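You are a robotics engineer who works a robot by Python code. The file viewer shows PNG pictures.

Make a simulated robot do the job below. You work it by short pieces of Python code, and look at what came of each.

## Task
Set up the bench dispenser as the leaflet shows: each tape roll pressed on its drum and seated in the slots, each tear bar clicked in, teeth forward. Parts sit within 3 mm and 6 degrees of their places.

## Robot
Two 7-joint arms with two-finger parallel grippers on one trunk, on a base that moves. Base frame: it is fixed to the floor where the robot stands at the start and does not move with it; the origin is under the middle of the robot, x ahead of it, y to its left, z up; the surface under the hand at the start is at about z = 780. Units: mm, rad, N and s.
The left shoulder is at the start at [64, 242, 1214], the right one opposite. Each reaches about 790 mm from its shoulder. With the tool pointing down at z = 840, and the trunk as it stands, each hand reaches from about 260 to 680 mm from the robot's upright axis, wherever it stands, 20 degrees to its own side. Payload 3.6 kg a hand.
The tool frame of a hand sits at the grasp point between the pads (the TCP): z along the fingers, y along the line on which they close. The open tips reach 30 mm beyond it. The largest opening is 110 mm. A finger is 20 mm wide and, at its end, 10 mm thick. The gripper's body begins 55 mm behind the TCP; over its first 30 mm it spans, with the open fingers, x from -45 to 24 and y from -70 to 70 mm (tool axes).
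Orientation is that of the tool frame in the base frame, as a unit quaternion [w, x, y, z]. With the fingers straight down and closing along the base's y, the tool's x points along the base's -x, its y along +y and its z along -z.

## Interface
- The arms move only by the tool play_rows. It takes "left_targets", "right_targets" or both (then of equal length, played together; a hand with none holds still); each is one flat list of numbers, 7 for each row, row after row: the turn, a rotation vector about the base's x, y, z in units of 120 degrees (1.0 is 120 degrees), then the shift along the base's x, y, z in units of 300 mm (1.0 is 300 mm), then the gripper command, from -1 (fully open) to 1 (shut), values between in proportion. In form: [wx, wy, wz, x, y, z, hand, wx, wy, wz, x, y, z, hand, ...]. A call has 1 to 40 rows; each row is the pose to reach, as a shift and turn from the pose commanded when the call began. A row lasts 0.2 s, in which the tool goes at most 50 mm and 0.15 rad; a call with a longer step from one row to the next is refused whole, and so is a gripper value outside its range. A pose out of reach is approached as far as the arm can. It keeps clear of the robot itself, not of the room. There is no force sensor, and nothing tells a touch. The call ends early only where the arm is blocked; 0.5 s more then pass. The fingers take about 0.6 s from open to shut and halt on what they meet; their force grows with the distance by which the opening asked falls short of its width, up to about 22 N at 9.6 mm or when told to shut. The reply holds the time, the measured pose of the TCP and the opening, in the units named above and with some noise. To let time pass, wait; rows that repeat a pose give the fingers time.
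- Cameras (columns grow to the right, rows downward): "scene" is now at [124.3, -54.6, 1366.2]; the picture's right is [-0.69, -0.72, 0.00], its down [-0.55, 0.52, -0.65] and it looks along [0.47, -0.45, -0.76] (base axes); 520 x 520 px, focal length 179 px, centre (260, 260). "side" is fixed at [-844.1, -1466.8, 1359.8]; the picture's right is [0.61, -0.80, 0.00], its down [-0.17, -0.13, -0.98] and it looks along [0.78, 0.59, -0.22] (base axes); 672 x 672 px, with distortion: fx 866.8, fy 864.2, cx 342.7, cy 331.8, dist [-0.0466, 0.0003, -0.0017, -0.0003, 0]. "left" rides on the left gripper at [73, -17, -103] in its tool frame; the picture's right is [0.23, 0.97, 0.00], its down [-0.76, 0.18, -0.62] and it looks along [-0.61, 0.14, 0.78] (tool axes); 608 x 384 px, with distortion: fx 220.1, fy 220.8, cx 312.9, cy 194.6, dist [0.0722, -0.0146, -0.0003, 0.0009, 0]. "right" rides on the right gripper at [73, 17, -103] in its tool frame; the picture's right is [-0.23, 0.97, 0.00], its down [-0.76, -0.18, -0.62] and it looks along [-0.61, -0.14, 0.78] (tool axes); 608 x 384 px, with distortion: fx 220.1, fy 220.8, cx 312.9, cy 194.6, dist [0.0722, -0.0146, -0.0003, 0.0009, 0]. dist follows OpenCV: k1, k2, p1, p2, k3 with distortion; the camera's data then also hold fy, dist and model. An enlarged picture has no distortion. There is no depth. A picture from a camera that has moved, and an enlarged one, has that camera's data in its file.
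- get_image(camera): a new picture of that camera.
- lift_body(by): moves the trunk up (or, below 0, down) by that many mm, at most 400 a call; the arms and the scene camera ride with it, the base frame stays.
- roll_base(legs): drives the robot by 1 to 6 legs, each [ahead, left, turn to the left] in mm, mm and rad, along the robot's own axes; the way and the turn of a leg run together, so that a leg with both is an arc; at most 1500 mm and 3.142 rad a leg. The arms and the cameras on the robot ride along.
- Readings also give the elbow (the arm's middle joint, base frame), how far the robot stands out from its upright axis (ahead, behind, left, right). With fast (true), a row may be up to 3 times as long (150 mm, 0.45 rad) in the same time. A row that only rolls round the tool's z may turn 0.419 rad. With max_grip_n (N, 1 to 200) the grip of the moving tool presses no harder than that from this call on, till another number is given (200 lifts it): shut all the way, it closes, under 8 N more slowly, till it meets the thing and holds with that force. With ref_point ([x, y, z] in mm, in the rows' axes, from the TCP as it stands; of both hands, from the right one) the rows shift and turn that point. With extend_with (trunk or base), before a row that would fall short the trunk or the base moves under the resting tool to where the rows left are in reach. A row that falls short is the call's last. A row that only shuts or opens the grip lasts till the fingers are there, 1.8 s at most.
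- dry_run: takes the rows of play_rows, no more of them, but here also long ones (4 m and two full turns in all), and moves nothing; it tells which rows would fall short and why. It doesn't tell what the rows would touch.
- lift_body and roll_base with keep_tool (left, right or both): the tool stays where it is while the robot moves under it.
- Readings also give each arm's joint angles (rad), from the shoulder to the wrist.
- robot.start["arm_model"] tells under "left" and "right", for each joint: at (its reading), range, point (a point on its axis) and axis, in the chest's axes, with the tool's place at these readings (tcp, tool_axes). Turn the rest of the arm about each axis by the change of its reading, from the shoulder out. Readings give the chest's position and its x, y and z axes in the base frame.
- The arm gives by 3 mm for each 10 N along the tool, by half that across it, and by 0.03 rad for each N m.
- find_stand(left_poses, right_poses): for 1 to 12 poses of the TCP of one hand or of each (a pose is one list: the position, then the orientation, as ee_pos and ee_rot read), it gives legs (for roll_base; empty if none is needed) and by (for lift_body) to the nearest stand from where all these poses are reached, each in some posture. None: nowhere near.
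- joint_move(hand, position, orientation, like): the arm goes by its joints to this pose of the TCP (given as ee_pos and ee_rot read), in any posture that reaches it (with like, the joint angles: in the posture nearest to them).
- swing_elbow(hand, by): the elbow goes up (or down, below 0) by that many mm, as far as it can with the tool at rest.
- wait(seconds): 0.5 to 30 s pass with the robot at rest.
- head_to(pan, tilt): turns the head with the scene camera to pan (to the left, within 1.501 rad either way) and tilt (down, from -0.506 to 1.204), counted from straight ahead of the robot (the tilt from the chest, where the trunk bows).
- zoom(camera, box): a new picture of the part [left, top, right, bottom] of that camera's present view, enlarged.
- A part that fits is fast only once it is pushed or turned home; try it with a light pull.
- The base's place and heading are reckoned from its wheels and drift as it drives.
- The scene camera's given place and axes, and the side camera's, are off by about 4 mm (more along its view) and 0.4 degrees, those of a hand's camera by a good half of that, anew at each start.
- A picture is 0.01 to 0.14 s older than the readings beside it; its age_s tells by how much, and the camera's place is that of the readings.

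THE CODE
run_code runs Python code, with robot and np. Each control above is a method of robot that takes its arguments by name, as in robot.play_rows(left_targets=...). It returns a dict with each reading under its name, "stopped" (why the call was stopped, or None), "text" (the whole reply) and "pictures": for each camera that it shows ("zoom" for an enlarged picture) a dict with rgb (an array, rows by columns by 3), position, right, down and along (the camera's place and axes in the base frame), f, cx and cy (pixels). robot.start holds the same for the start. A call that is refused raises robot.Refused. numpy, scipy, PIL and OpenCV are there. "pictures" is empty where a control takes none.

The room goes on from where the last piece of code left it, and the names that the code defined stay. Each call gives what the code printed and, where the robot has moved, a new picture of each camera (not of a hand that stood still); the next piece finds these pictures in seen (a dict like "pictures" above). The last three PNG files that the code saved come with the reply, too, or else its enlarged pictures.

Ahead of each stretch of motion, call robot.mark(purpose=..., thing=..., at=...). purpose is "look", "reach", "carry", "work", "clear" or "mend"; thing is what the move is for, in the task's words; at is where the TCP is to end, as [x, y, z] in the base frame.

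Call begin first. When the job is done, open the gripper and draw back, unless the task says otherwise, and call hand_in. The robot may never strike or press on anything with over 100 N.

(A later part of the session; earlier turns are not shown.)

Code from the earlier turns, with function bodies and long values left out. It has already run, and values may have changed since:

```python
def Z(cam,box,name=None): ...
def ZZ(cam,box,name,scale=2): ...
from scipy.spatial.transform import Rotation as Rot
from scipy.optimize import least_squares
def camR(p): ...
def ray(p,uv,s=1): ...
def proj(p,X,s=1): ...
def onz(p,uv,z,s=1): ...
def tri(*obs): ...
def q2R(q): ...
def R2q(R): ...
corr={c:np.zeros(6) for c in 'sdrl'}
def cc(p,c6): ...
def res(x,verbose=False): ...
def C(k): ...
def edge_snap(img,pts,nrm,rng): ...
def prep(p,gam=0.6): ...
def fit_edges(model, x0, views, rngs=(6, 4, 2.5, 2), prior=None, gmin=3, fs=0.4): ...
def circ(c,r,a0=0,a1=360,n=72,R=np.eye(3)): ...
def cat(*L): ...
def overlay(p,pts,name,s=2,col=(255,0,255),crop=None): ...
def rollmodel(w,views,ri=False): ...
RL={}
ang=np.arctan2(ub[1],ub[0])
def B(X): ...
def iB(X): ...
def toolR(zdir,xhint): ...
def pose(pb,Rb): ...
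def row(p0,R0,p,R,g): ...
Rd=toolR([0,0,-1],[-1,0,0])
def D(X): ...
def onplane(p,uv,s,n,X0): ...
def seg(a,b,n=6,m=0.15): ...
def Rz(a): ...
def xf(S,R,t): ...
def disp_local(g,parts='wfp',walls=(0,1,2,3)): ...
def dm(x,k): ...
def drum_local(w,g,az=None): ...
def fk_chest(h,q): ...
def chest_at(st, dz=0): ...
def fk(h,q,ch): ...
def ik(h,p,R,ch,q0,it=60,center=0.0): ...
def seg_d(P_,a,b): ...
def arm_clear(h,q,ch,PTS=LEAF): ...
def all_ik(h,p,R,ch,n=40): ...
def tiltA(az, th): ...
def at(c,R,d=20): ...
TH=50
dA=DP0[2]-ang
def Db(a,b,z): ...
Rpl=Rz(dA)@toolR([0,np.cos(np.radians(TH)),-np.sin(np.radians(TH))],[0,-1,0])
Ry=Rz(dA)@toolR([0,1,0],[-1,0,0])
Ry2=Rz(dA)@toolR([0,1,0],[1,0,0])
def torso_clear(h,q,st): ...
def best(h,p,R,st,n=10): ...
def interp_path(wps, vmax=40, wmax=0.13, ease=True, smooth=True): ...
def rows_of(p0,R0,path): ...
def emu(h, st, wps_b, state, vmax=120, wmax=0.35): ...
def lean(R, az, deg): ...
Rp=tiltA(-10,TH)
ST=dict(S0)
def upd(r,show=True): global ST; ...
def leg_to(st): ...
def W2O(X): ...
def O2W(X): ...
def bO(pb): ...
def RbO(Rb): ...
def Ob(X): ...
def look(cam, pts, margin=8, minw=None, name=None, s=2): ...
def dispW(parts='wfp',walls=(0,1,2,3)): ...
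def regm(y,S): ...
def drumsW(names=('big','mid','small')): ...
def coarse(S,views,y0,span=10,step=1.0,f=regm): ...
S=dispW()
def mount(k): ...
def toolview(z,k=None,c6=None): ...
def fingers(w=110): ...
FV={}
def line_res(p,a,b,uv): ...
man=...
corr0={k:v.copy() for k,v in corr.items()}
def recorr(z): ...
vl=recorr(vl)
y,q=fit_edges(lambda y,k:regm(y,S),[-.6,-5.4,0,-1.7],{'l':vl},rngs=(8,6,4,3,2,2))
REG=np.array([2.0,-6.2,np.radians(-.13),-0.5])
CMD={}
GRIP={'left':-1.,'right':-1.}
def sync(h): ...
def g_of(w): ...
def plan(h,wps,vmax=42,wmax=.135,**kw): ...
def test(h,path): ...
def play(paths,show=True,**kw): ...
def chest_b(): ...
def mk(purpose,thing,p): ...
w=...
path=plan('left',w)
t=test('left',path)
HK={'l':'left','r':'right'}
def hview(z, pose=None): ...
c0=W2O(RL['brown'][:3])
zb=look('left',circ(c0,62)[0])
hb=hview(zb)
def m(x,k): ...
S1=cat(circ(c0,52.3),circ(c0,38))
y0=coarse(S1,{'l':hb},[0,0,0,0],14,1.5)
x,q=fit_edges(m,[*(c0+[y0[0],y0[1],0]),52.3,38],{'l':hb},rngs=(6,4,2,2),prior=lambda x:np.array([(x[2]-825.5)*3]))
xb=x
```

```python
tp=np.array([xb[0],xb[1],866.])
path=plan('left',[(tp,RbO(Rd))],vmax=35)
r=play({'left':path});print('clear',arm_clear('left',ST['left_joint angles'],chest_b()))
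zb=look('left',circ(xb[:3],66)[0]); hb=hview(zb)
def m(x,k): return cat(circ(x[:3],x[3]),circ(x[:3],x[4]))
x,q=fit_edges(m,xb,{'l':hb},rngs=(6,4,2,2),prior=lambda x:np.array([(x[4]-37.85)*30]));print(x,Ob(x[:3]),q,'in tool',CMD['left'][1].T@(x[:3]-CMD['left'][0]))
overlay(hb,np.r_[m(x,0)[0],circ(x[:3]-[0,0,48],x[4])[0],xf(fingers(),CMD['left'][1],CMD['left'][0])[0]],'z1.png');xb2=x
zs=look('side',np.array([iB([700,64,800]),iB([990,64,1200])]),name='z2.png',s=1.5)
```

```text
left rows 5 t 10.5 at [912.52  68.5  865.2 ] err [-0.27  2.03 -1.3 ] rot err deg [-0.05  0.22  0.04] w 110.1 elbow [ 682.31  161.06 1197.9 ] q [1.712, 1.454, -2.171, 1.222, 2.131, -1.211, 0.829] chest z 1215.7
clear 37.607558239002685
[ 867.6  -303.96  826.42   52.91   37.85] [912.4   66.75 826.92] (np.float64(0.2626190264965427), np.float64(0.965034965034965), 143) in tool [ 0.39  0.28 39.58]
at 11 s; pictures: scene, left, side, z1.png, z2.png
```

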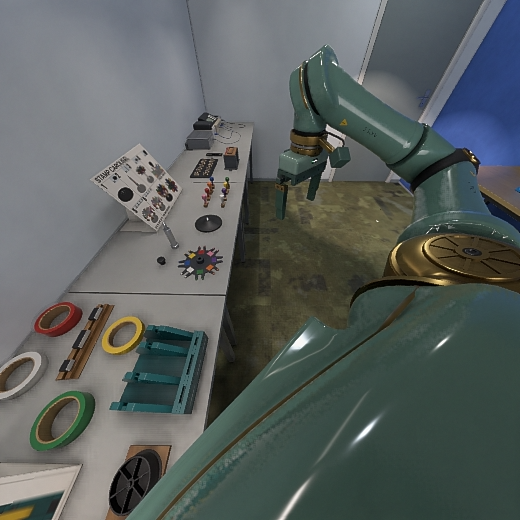

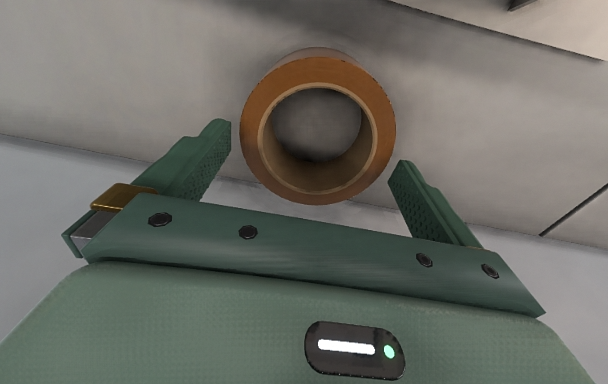

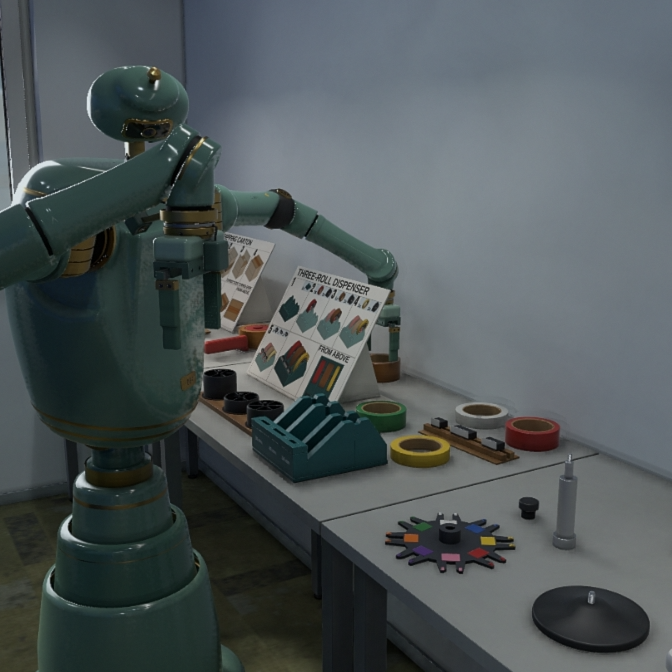

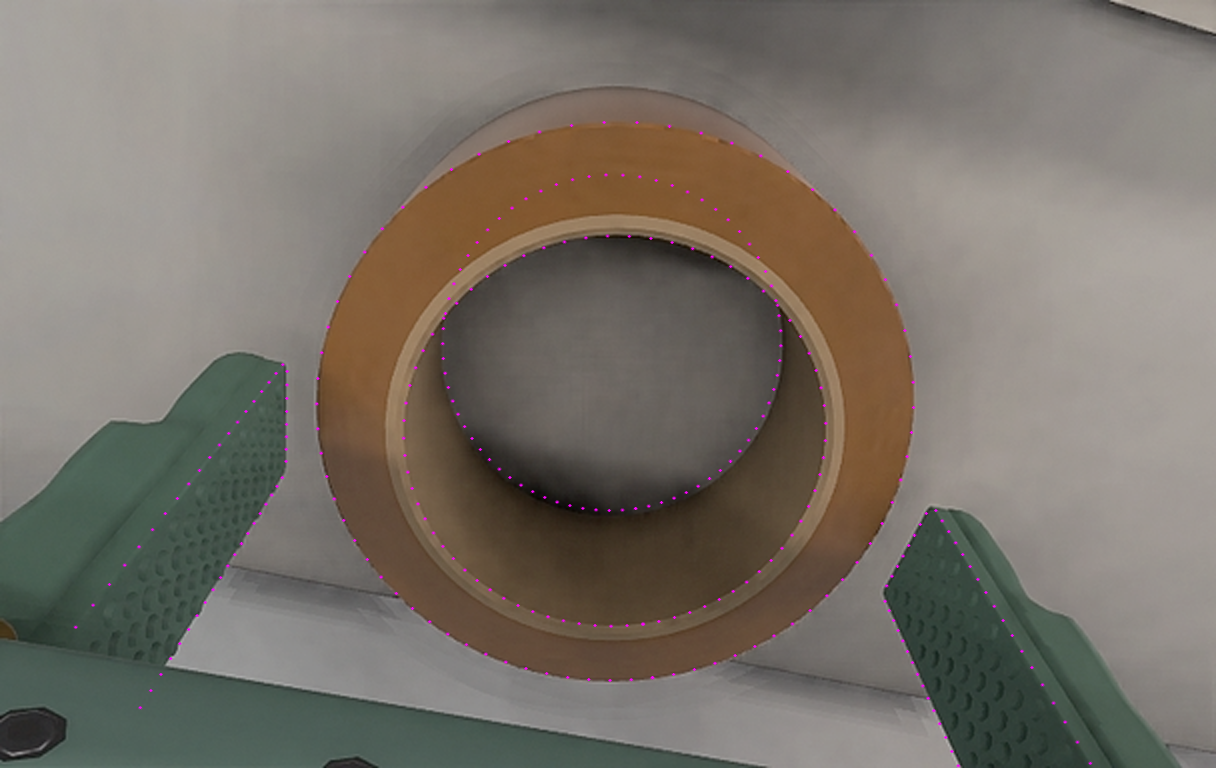

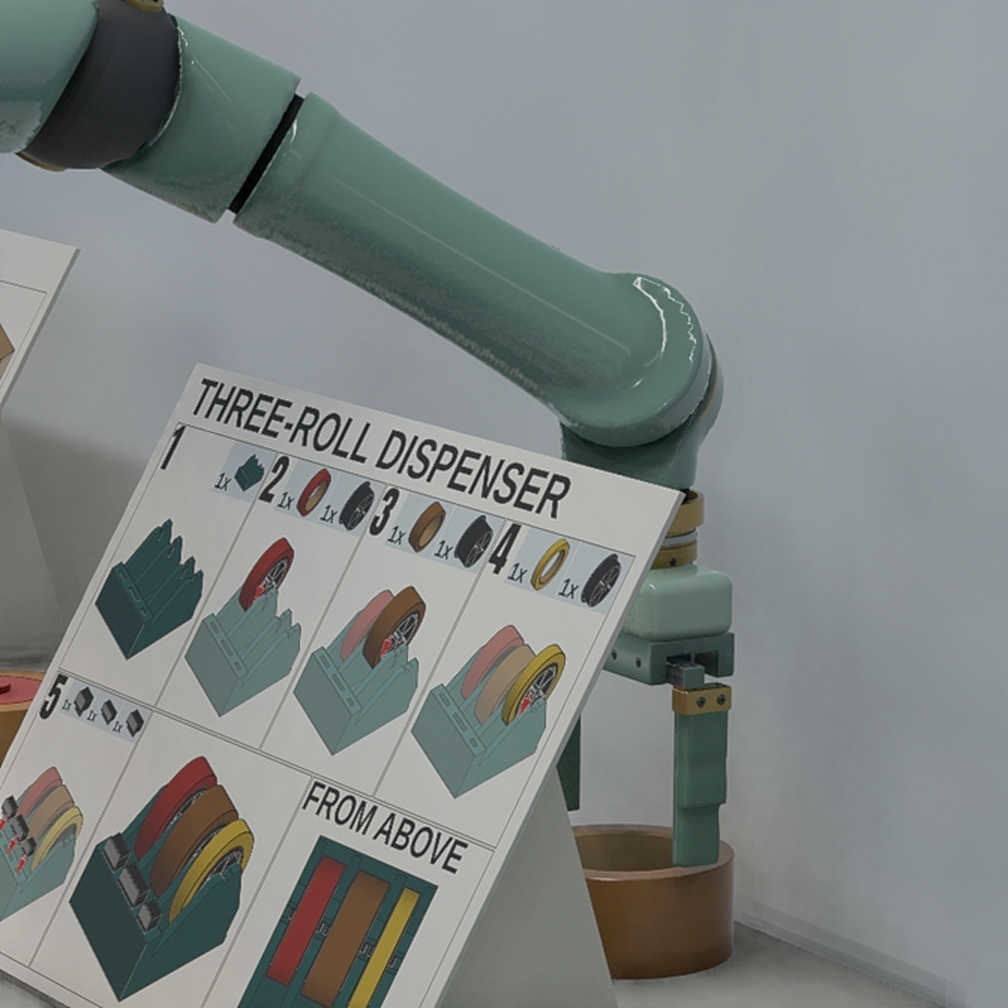

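```python
tp=np.array([xb2[0],xb2[1],836.])
path=plan('left',[(tp,RbO(Rd))],vmax=16)
path+=[(tp,RbO(Rd),1.0)]
r=play({'left':path});print('clear',arm_clear('left',ST['left_joint angles'],chest_b()))
zs=look('side',np.array([iB([700,64,780]),iB([990,64,1150])]),name='z2.png',s=1.5)
```

```text
left rows 3 t 11.9 at [909.5   68.18 834.2 ] err [-2.89  1.44 -2.3 ] rot err deg [0.07 0.25 0.04] w 105.2 elbow [ 684.05  147.88 1190.1 ] q [1.609, 1.393, -2.187, 1.161, 2.175, -1.094, 0.757] chest z 1215.8
clear 22.743229812338186
at 12 s; pictures: scene, left, side, z2.png
```

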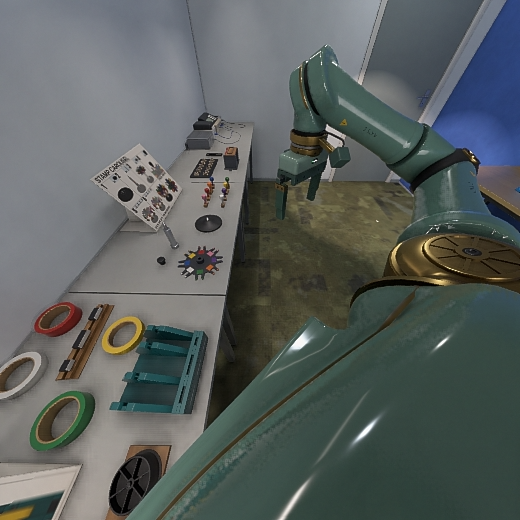

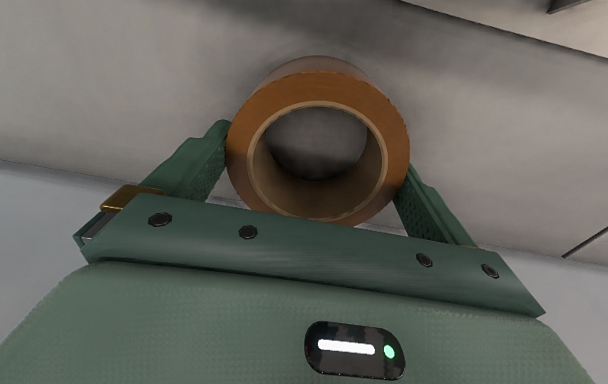

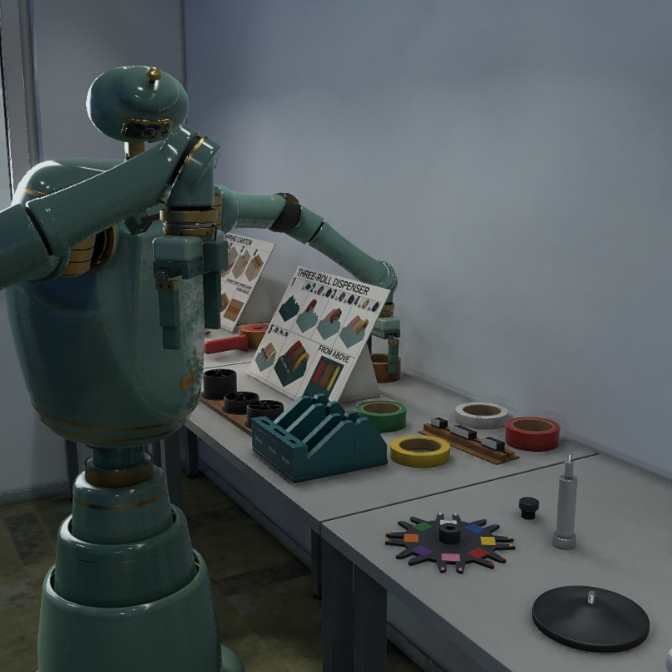

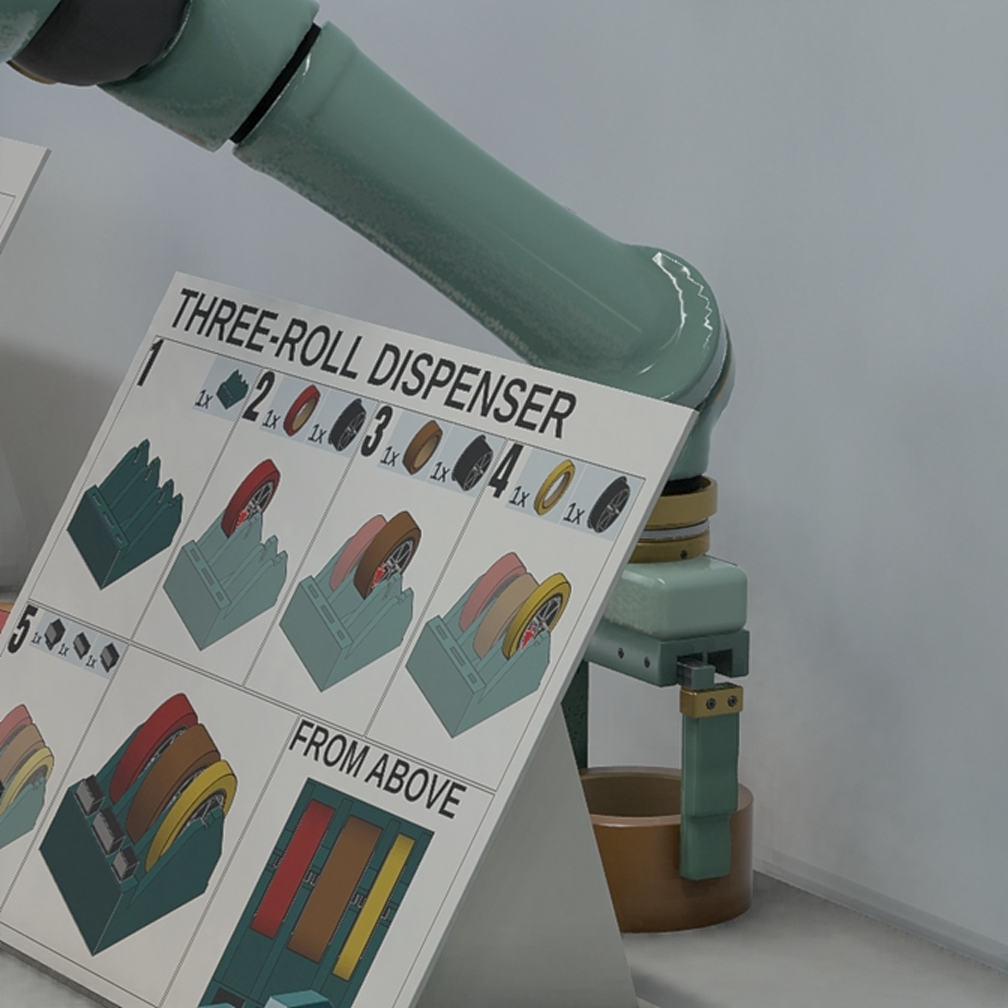

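```python
Rl=RbO(Rd)
w=[(bO([912,66,1040]),Rl),(bO([885,50,1120]),RbO(lean(Rd,0,4))),(bO([790,-10,1132]),RbO(lean(Rd,-10,8))),(bO([710,-70,1122]),RbO(lean(Rd,-10,6))),(bO([650,-120,1085]),Rl)]
path=plan('left',w,vmax=40);t=test('left',path);print(t)
if 'every row' in t[1]:
    mk('carry','brown tape roll',w[-1][0]); r=play({'left':path})
```

```text
(16, 'every row is in reach')
left rows 16 t 15.6 at [ 650.21 -121.   1085.3 ] err [ 0.21 -1.    0.3 ] rot err deg [ 0.07 -0.34 -0.07] w 105.2 elbow [ 680.77  163.88 1225.2 ] q [1.777, 1.463, -1.401, 2.431, 2.512, -2.149, 2.519] chest z 1217.2
at 16 s; pictures: scene, left, side
```

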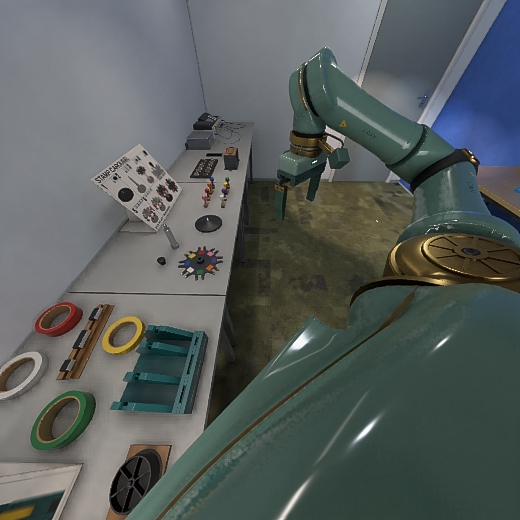

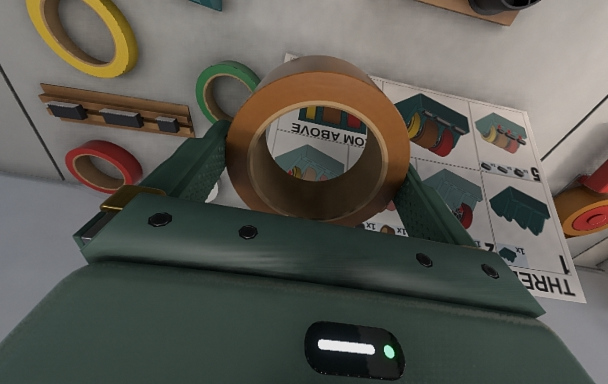

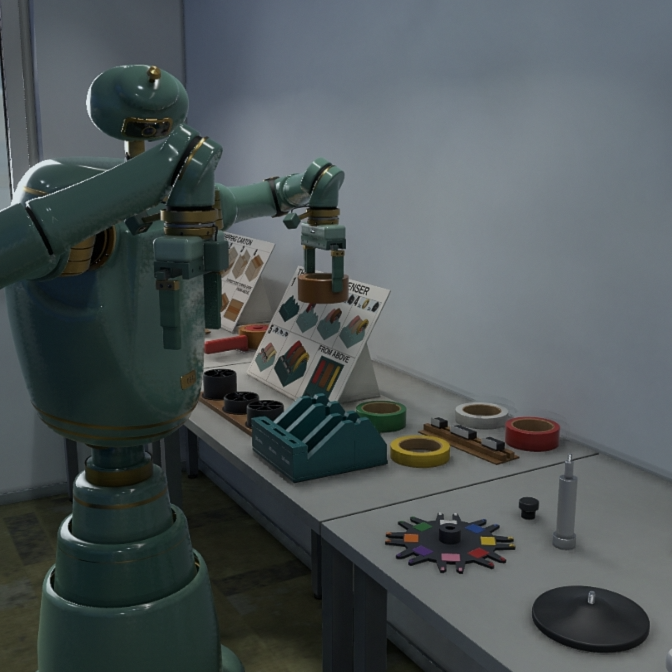

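```python
def vertR(az_cam): # vertical tool, camera on the side of azimuth az_cam
    a=np.radians(az_cam);return toolR([0,0,-1],[np.cos(a),np.sin(a),0])
def sideR(t,cam=-1): # closing along the dispenser's depth, fingers tipped to the left by t (deg)
    t=np.radians(t);return Rz(dA)@toolR([0,np.sin(t),-np.cos(t)],[0,cam,0])
def seqs(azb=50,azr=-75):
    Rq=tiltA(azr,TH);Rb_=tiltA(azb,TH)
    A=[([680,-490,1060],lean(Rz(np.pi/2)@Rd,-45,20)),(at([870,-475,900],Rp),Rp),(at([915.5,-482.8,800.5],Rp),Rp),(at([900,-480,900],Rp),Rp),(at([680,-300,960],tiltA(-45,TH)),tiltA(-45,TH)),(at([499,-155,900],Rq),Rq),(at([499,-155,814],Rq),Rq),(at([499,-155,920],Rq),Rq),(at(Db(125,-40,960),Rpl),Rpl),(at(Db(125,-40,852),Rpl),Rpl)]
    Bq=[(at(Db(125,-80,960),Rpl),Rpl),(at([470,-100,960],tiltA(20,40)),tiltA(20,40)),(at([480,60,890],Rb_),Rb_),(at([496.5,81,826],Rb_),Rb_),(at([496.5,70,930],Rb_),Rb_),(at([500,-150,980],tiltA(0,20)),tiltA(0,20)),(at(Db(125,-107,960),Rpl),Rpl),(at(Db(125,-107,852),Rpl),Rpl)]
    Cq=[(np.array([681,-439,950.]),vertR(-90)),(np.array([636,-439,822.]),vertR(-90)),(np.array([636,-439,980.]),vertR(-90)),(np.array([453,-37,950.]),vertR(-90)),(np.array([453,-37,836.]),vertR(-90)),(np.array([453,-37,940.]),vertR(-90)),(Db(125,-150,1020),Rz(dA)@toolR([0,1,-.3],[1,0,0])),(Db(125,-185,980),Ry2),(Db(125,-185,897),Ry2)]
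    Dq=[]
    for pk,b,t in(([803,-505],-35,-20),([795,-425],-96.5,-24),([787,-350],-152,30)):
        R=sideR(t);Dq+=[(np.array([*pk,920.]),R),(np.array([*pk,826.]),R),(np.array([*pk,960.]),R),(Db(14,b,960),R),(Db(14,b,875),R),(Db(14,b,960),R)]
    return dict(A=A,B=Bq,C=Cq,D=Dq)
for st in[(165,-170,10),(155,-150,15)]:
    for k,w in seqs().items(): print(st,k,emu('right',st,w,ST,110,.3))
```

```text
(165, -170, 10) A (25, 'every row is in reach')
(165, -170, 10) B (27, 'right hand would fall short: row 8, 9, 10, 11, 12, 13, 14, 15, 16, 17, 18, 19 (row 8: joint 4 at its end (1 is at the shoulder); short by 16.0 mm and 0.157 rad; another posture of the arm reaches the last pose; with extend_with the robot looks for a place from which the rows are in reach)')
(165, -170, 10) C (22, 'right hand would fall short: row 17, 18, 19, 20, 21, 22 (row 17: joint 4 at its end (1 is at the shoulder); short by 50.0 mm and 0.209 rad; another posture of the arm reaches the last pose; with extend_with the robot looks for a place from which the rows are in reach)')
(165, -170, 10) D (34, 'right hand would fall short: row 23, 24, 34 (row 23: joint 4 at its end (1 is at the shoulder); short by 30.0 mm and 0.0 rad; the last pose is in reach with the trunk moved by 50.0 mm; with extend_with the robot looks for a place from which the rows are in reach)')
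(155, -150, 15) A (25, 'every row is in reach')
(155, -150, 15) B (27, 'right hand would fall short: row 7, 8, 9, 10, 11, 12, 13, 14, 15, 16, 17, 18, 19, 21, 22, 23, 24 (row 7: joint 4 at its end (1 is at the shoulder); short by 5.0 mm and 0.035 rad; another posture of the arm reaches the last pose; with extend_with the robot looks for a place from which the rows are in reach)')
(155, -150, 15) C (22, 'right hand would fall short: row 16, 17, 18, 19, 20, 21, 22 (row 16: joint 4 at its end (1 is at the shoulder); short by 12.0 mm and 0.052 rad; another posture of the arm reaches the last pose; with extend_with the robot looks for a place from which the rows are in reach)')
(155, -150, 15) D (34, 'right hand would fall short: row 12, 21, 22, 23, 24, 34 (row 12: joint 4 at its end (1 is at the shoulder); short by 17.0 mm and 0.0 rad; the last pose is in reach with the trunk moved by 50.0 mm; with extend_with the robot looks for a place from which the rows are in reach)')
at 16 s; pictures: scene, side
```

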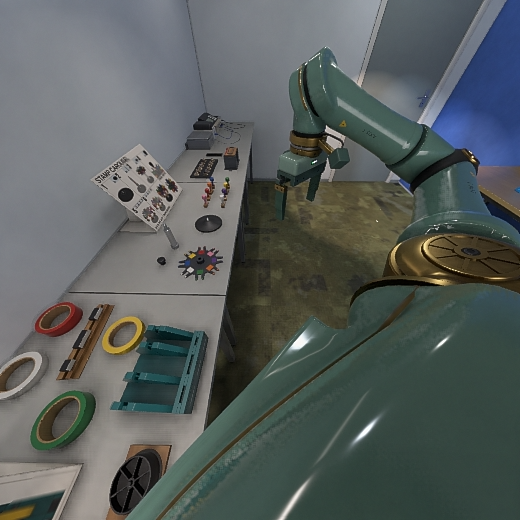

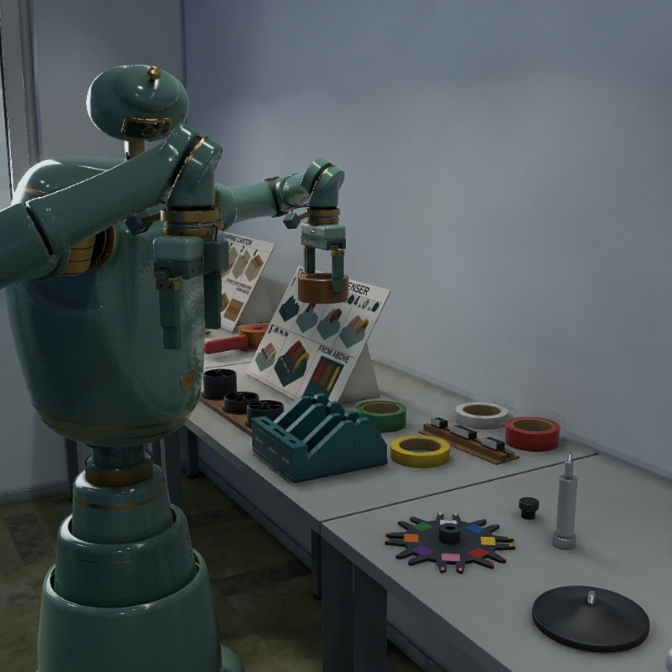

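```python
def sim(h,st,wps,q0,verbose=True,vmax=70,wmax=.25):
    ch=chest_at(st) if len(st)==3 else st;q=np.array(q0,float);p0,R0,pts,_=fk(h,q,ch);worst=0
    for p,R,g in interp_path([(p0,R0,0)]+[(np.array(w[0],float),w[1],0) for w in wps],vmax,wmax,ease=False):
        q,e,er=ik(h,p,R,ch,q);pts=fk(h,q,ch)[2];worst=max(worst,e)
        if verbose: print(p.round(),q,'e',round(e),'wr',pts[5].round(),'el',pts[3].round(),'leaf',round(arm_clear(h,q,ch)),'torso',round(torso_clear(h,q,st)) if len(st)==3 else '')
    return q,worst
def wr(w,R): return (np.array(w,float)+R[:,2]*190,R)   # pose from the wrist's place
WST=(160,-170,10)
qA,_=sim('right',WST,seqs()['A'],ST['right_joint angles'],False);print(qA)
for azb in(60,85):
    Rb_=tiltA(azb,TH)
    Bq=[(at(Db(125,-75,930),Rpl),Rpl),wr([560,-290,1110],tiltA(-20,15)),wr([480,-150,1060],tiltA(azb-20,35)),(at([496.5,81,826],Rb_,80),Rb_),(at([496.5,81,826],Rb_),Rb_)]
    print(azb);qB,_=sim('right',WST,Bq,qA)
```

```text
[ 1.85 -0.36  2.55  2.12 -0.68 -1.71 -2.69]
60
[ 546. -341.  930.] [ 2.   -0.34  2.44  2.23 -0.81 -1.8  -2.65] e 0 wr [ 543. -463. 1076.] el [ 538. -261. 1283.] leaf 274 torso 82
[ 548. -347.  945.] [ 2.09 -0.38  2.44  2.25 -0.94 -1.66 -2.79] e 0 wr [ 551. -453. 1102.] el [ 525. -251. 1307.] leaf 288 torso 72
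[ 558. -344.  943.] [ 2.2  -0.38  2.54  2.24 -1.1  -1.37 -2.98] e 2 wr [ 562. -430. 1113.] el [ 514. -250. 1335.] leaf 275 torso 65
[ 571. -339.  940.] [ 2.22 -0.38  2.55  2.22 -1.14 -1.24 -2.98] e 22 wr [ 570. -428. 1119.] el [ 511. -251. 1340.] leaf 272 torso 63
[ 585. -332.  936.] [ 2.22 -0.38  2.55  2.2  -1.15 -1.11 -2.98] e 45 wr [ 576. -427. 1120.] el [ 511. -251. 1341.] leaf 270 torso 63
[ 598. -323.  932.] [ 2.2  -0.38  2.55  2.19 -1.13 -1.   -2.98] e 70 wr [ 575. -427. 1115.] el [ 513. -250. 1336.] leaf 271 torso 64
[ 605. -312.  928.] [ 2.16 -0.38  2.55  2.22 -1.05 -0.92 -2.98] e 102 wr [ 564. -429. 1103.] el [ 518. -250. 1325.] leaf 279 torso 67
[ 605. -295.  924.] [ 2.02 -0.38  2.49  2.37 -0.68 -1.02 -2.98] e 170 wr [ 507. -451. 1080.] el [ 531. -249. 1286.] leaf 282 torso 75
[ 600. -254.  920.] [ 0.2  -0.38 -0.1   2.22  0.49 -2.44 -2.21] e 3 wr [ 530. -263. 1096.] el [ 295. -271.  928.] leaf 186 torso -60
[ 591. -195.  916.] [ 0.16 -0.3  -0.3   2.19  0.52 -2.3  -2.27] e 0 wr [ 511. -224. 1086.] el [ 285. -292.  918.] leaf 182 torso -54
[ 578. -132.  911.] [ 0.17 -0.21 -0.49  2.13  0.52 -2.13 -2.34] e 0 wr [ 493. -182. 1073.] el [ 291. -313.  912.] leaf 185 torso -37
[561. -75. 904.] [ 0.22 -0.13 -0.66  2.05  0.52 -1.93 -2.44] e 0 wr [ 478. -148. 1058.] el [ 307. -329.  910.] leaf 193 torso -15
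[512. -27. 895.] [ 0.19 -0.07 -0.85  2.04  0.42 -1.69 -2.48] e 0 wr [ 431. -125. 1036.] el [ 298. -347.  905.] leaf 225 torso -19
[467.  21. 880.] [ 0.21 -0.03 -1.03  1.96  0.3  -1.4  -2.54] e 0 wr [ 393. -101. 1005.] el [ 300. -357.  904.] leaf 247 torso -31
[489.  68. 839.] [ 0.32 -0.1  -1.06  1.66  0.24 -1.16 -2.57] e 0 wr [416. -58. 961.] el [ 328. -330.  913.] leaf 206 torso -15
85
[ 546. -340.  928.] [ 2.   -0.34  2.45  2.23 -0.81 -1.79 -2.65] e 0 wr [ 543. -462. 1073.] el [ 539. -261. 1281.] leaf 272 torso 82
[ 548. -347.  945.] [ 2.08 -0.38  2.43  2.25 -0.92 -1.69 -2.76] e 0 wr [ 550. -455. 1101.] el [ 527. -251. 1304.] leaf 287 torso 73
[ 556. -344.  943.] [ 2.19 -0.38  2.54  2.24 -1.09 -1.39 -2.98] e 0 wr [ 561. -431. 1112.] el [ 514. -250. 1333.] leaf 275 torso 65
[ 568. -339.  940.] [ 2.21 -0.38  2.55  2.22 -1.13 -1.26 -2.98] e 19 wr [ 569. -428. 1118.] el [ 512. -251. 1339.] leaf 272 torso 64
[ 582. -333.  937.] [ 2.22 -0.38  2.55  2.2  -1.15 -1.14 -2.98] e 41 wr [ 575. -427. 1120.] el [ 511. -251. 1341.] leaf 270 torso 63
[ 595. -325.  933.] [ 2.21 -0.38  2.55  2.19 -1.14 -1.03 -2.98] e 64 wr [ 576. -427. 1117.] el [ 512. -251. 1338.] leaf 270 torso 64
[ 604. -315.  929.] [ 2.18 -0.38  2.55  2.21 -1.08 -0.94 -2.98] e 91 wr [ 569. -428. 1107.] el [ 516. -250. 1329.] leaf 275 torso 66
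[ 606. -304.  926.] [ 2.12 -0.38  2.55  2.25 -0.94 -0.92 -2.98] e 121 wr [ 549. -432. 1091.] el [ 522. -249. 1314.] leaf 286 torso 70
[ 602. -282.  923.] [ 0.25 -0.38  0.    2.23  0.59 -2.6  -2.11] e 7 wr [ 542. -288. 1102.] el [ 310. -271.  930.] leaf 194 torso -47
[ 592. -247.  921.] [ 0.19 -0.34 -0.12  2.25  0.68 -2.53 -2.21] e 0 wr [ 525. -268. 1097.] el [ 295. -283.  922.] leaf 192 torso -53
[ 579. -203.  918.] [ 0.15 -0.27 -0.26  2.25  0.73 -2.43 -2.3 ] e 0 wr [ 509. -244. 1090.] el [ 286. -302.  915.] leaf 191 torso -47
[ 563. -154.  915.] [ 0.15 -0.19 -0.41  2.21  0.76 -2.3  -2.39] e 0 wr [ 496. -215. 1082.] el [ 288. -321.  910.] leaf 193 torso -33
[ 546. -105.  911.] [ 0.19 -0.13 -0.54  2.15  0.78 -2.16 -2.51] e 0 wr [ 486. -185. 1073.] el [ 300. -333.  908.] leaf 198 torso -17
[530. -61. 906.] [ 0.25 -0.1  -0.66  2.07  0.81 -2.02 -2.65] e 0 wr [ 480. -156. 1063.] el [ 317. -339.  909.] leaf 201 torso -3
[509. -23. 897.] [ 0.27 -0.04 -0.75  2.01  0.84 -1.75 -2.86] e 0 wr [ 474. -143. 1040.] el [ 326. -354.  909.] leaf 201 torso 11
[491.  16. 879.] [ 0.46  0.12 -0.99  1.88  0.9  -1.3  -2.98] e 0 wr [ 477. -127. 1003.] el [ 385. -390.  923.] leaf 189 torso 51
[495.  66. 839.] [ 0.62  0.06 -1.2   1.6   0.84 -0.99 -2.98] e 0 wr [482. -79. 961.] el [ 421. -361.  943.] leaf 163 torso 55
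at 16 s; pictures: none, as the robot has not moved
```

```python
def tiltB(az,th): return tiltA(az,th)@Rz(np.pi)
def family(h,p,R,st,n=30):
    S=[q for q in all_ik(h,p,R,chest_at(st),n) if q[5]<0 and q[2]<0.3]
    S.sort(key=lambda q:q[2]);return S
def show(nm,p,R,st=WST,h='right'):
    S=family(h,p,R,st);print(nm,len(S))
    for i in sorted(set(np.linspace(0,len(S)-1,3).astype(int))) if S else []:
        q=S[i];print('   ',q,'el',fk(h,q,chest_at(st))[2][3].round(),'torso',round(torso_clear(h,q,st)))
for az in(20,45,70,90):
    R=tiltA(az,TH);show('A%d'%az,at([496.5,81,826],R),R)
for az in(45,70,90):
    R=tiltB(az,TH);show('B%d'%az,at([496.5,81,826],R),R)
R=Rpl;show('plA',at(Db(125,-107,852),R),R)
R=Rpl@Rz(np.pi);show('plB',at(Db(125,-107,852),R),R)
show('y1',Db(125,-185,897),Ry);show('y2',Db(125,-185,897),Ry2)
```

```text
A20 7
    [ 1.14 -0.38 -2.03  1.39  0.84 -1.87 -0.62] el [ 469. -218. 1055.] torso 32
    [ 0.84 -0.29 -1.74  1.39  0.49 -1.9  -0.92] el [ 430. -249.  991.] torso 13
    [ 0.19 -0.38 -1.12  1.39 -0.39 -1.49 -1.71] el [ 272. -253.  935.] torso -96
A45 8
    [ 1.35 -0.25 -2.17  1.61  0.62 -1.41 -0.87] el [ 517. -249. 1099.] torso 38
    [ 1.12 -0.14 -1.94  1.61  0.5  -1.46 -1.14] el [ 501. -285. 1039.] torso 38
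    [ 0.31 -0.16 -1.15  1.61 -0.02 -1.29 -2.15] el [ 319. -311.  916.] torso -37
A70 20
    [ 1.1   0.05 -1.82  1.66  0.43 -0.93 -1.82] el [ 514. -341. 1032.] torso 79
    [ 0.06 -0.32 -0.69  1.66  0.41 -1.18  2.98] el [ 249. -283.  922.] torso -83
    [ 0.04 -0.34 -0.67  1.66  0.4  -1.19  2.95] el [ 244. -278.  923.] torso -88
A90 24
    [ 1.02  0.12 -1.64  1.57  0.91 -0.67 -2.76] el [ 507. -364. 1016.] torso 99
    [ 0.46 -0.04 -0.96  1.57  0.95 -1.17  2.98] el [ 376. -341.  925.] torso 26
    [ 0.17 -0.34 -0.55  1.57  0.81 -1.44  2.64] el [ 283. -272.  926.] torso -68
B45 13
    [ 1.52 -0.38 -2.32  1.61  0.7  -1.33  2.47] el [ 511. -215. 1145.] torso 38
    [ 1.09 -0.12 -1.91  1.61  0.48 -1.46  1.96] el [ 497. -289. 1032.] torso 38
    [ 0.13 -0.25 -0.98  1.61 -0.13 -1.18  0.73] el [ 267. -294.  917.] torso -78
B70 20
    [ 1.48 -0.13 -2.23  1.66  0.32 -0.85  1.95] el [ 544. -282. 1129.] torso 79
    [ 0.63  0.05 -1.32  1.66  0.48 -1.05  0.69] el [ 419. -358.  943.] torso 52
    [ 0.01 -0.38 -0.63  1.66  0.39 -1.19 -0.26] el [ 233. -268.  929.] torso -101
B90 16
    [ 1.58 -0.13 -2.33  1.57 -0.07 -0.35  1.94] el [ 552. -284. 1159.] torso 101
    [ 0.64  0.06 -1.17  1.57  0.97 -1.01  0.  ] el [ 424. -360.  946.] torso 56
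    [ 0.15 -0.38 -0.51  1.57  0.8  -1.47 -0.54] el [ 275. -264.  929.] torso -79
plA 14
    [ 1.89  1.31 -2.55  2.07  2.23 -0.44 -1.19] el [ 413. -673. 1207.] torso 196
    [ 0.63  1.4  -1.14  2.07  1.98 -0.75 -0.9 ] el [ 366. -686. 1150.] torso 192
    [-0.05  0.4   0.27  2.07  1.94 -2.19 -0.42] el [ 266. -528.  929.] torso 85
plB 21
    [ 1.88  1.31 -2.54  2.07  2.23 -0.45  1.96] el [ 413. -673. 1207.] torso 196
    [ 0.79  1.41 -1.31  2.07  2.   -0.71  2.23] el [ 371. -686. 1156.] torso 193
    [-0.04  0.37  0.29  2.07  1.96 -2.25  2.74] el [ 267. -519.  925.] torso 81
y1 0
y2 1
    [ 1.39  1.26 -2.41  1.49 -2.23 -1.63  2.45] el [ 417. -665. 1158.] torso 194
at 16 s; pictures: none, as the robot has not moved
```

```python
def fam_all(h,p,R,st,n=60):
    S=all_ik(h,p,R,chest_at(st),n);S=[q for q in S if q[2]<1.0];S.sort(key=lambda q:(q[5]>0,q[2]));return S
for st in[WST,(160,-260,20),(140,-200,35)]:
  for nm,R in(('camfront',Ry),('camback',Ry2)):
    S=fam_all('right',Db(125,-185,897),R,st);print(st,nm,len(S))
    for q in S[::max(1,len(S)//5)]: print('   ',q,'el',fk('right',q,chest_at(st))[2][3].round(),round(torso_clear('right',q,st)))
```

```text
(160, -170, 10) camfront 4
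    [ 1.48  1.22 -2.55  1.49 -2.16 -1.66 -0.73] el [ 427. -660. 1163.] 194
    [ 0.45  1.32 -1.2   1.49 -0.38  1.54  1.79] el [ 359. -681. 1119.] 188
    [ 0.35  1.31 -1.07  1.49 -0.42  1.54  1.82] el [ 353. -681. 1114.] 187
    [-0.02  1.2  -0.54  1.49 -0.64  1.55  1.99] el [ 322. -677. 1084.] 178
(160, -170, 10) camback 5
    [ 1.01  1.33 -1.9   1.49 -2.42 -1.57  2.55] el [ 389. -675. 1141.] 192
    [ 0.74  1.34 -1.56  1.49 -2.52 -1.55  2.62] el [ 374. -679. 1131.] 190
    [ 0.55  1.33 -1.32  1.49 -2.59 -1.54  2.67] el [ 364. -680. 1124.] 189
    [ 1.35  1.27 -2.34  1.49 -0.09  1.62 -1.64] el [ 412. -667. 1156.] 194
    [-0.14  1.08 -0.27  1.49 -0.84  1.6  -1.04] el [ 300. -667. 1058.] 169
(160, -260, 20) camfront 20
    [-0.46  0.7   0.22  1.75  2.84 -1.5   0.13] el [ 275. -694. 1001.] 131
    [-0.22  0.22  0.61  1.75  2.69 -2.15  0.75] el [ 257. -571.  922.] 58
    [-0.07  0.04  0.8   1.75  2.82 -2.58  1.13] el [ 276. -511.  904.] 28
    [-0.06  0.03  0.81  1.75  2.84 -2.62  1.17] el [ 278. -507.  903.] 27
    [ 1.43  1.34 -2.55  1.75  0.19  1.4   1.32] el [ 479. -720. 1167.] 195
(160, -260, 20) camback 24
    [ 1.43  1.34 -2.55  1.75 -2.15 -1.4   2.12] el [ 479. -720. 1167.] 195
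    [ 0.75  1.43 -1.74  1.75 -2.37 -1.3   2.24] el [ 444. -738. 1150.] 192
    [-0.11  0.09  0.75  1.75  2.76 -2.45 -2.13] el [ 270. -527.  907.] 35
    [-0.06  0.03  0.81  1.75  2.84 -2.62 -1.97] el [ 278. -507.  903.] 26
    [-0.06  0.03  0.81  1.75  2.84 -2.62 -1.97] el [ 278. -507.  903.] 26
    [-0.06  0.03  0.81  1.75  2.84 -2.63 -1.97] el [ 279. -507.  903.] 26
(140, -200, 35) camfront 4
    [ 0.83  1.57 -2.23  1.57 -1.91 -1.88 -0.93] el [ 510. -616. 1185.] 193
    [ 1.14  1.57 -2.55  1.57  0.03  1.88  1.01] el [ 510. -617. 1185.] 193
    [ 1.14  1.57 -2.55  1.57  0.03  1.88  1.01] el [ 510. -617. 1185.] 193
    [ 1.14  1.57 -2.55  1.57  0.03  1.88  1.01] el [ 510. -617. 1185.] 193
(140, -200, 35) camback 10
    [ 1.14  1.57 -2.55  1.57 -1.91 -1.88  2.21] el [ 510. -617. 1185.] 193
    [ 0.64  1.57 -2.04  1.57 -1.9  -1.88  2.21] el [ 511. -616. 1185.] 193
    [ 0.36  1.57 -1.77  1.57 -1.9  -1.88  2.21] el [ 511. -616. 1185.] 193
    [ 0.2   1.57 -1.6   1.57 -1.9  -1.88  2.21] el [ 511. -616. 1185.] 193
    [-0.97  1.58 -0.44  1.57 -1.89 -1.89  2.21] el [ 512. -615. 1185.] 193
at 16 s; pictures: none, as the robot has not moved
```

```python
WST=(163,-170,10)
leg=leg_to(WST);print(leg)
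mk('reach','red tape roll',bO([900,-480,813]))
r=upd(robot.roll_base(legs=[leg]))
x,y,hd=ST['robot x, y, heading'];print(Ob([x,y,0]),np.degrees(hd-ang-REG[2]))
sync('left');sync('right')
S=dispW()
vs=look('scene',W2O(S[0]));vr=look('right',W2O(S[0]));vs2=look('scene',W2O(drumsW()[0]))
overlay(vs,W2O(S[0]),'z1.png');overlay(vr,W2O(S[0]),'z2.png');overlay(vs2,W2O(drumsW()[0]),'z3.png');
```

```text
[-27.341331280129403, -45.48310332697739, 0.964870944941465]
time: 18.5
left_ee_pos: [455.1, 32.7, 1085.5]
left_ee_rot: [0.0, -0.283, 0.959, 0.002]
left_gripper_width: 105.2
left_joint angles: [1.775, 1.463, -1.401, 2.429, 2.513, -2.149, 2.519]
left_elbow: [325.0, 283.6, 1225.4]
right_ee_pos: [344.4, -679.8, 1139.2]
right_ee_rot: [-0.001, 0.108, 0.994, -0.001]
right_gripper_width: 109.9
right_joint angles: [1.395, 1.415, -0.834, 2.129, 2.829, -2.587, 1.791]
right_elbow: [100.2, -789.0, 1213.8]
trunk travel left (down, up): [-330.0, 433.0]
robot x, y, heading: [84.9, -223.9, -0.216]
stands out: [404.0, 297.0, 615.0, 616.0]
chest position: [129.0, -234.9, 1217.5]
chest axes: [[0.9697, -0.2117, -0.1222], [0.2133, 0.977, -0.0001], [0.1194, -0.026, 0.9925]]
head pan, tilt: [-0.763, 0.859]
[ 161.63 -168.57    0.5 ] 10.8668310028751
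at 19 s; pictures: scene, right, left, side, z1.png, z2.png, z3.png
```

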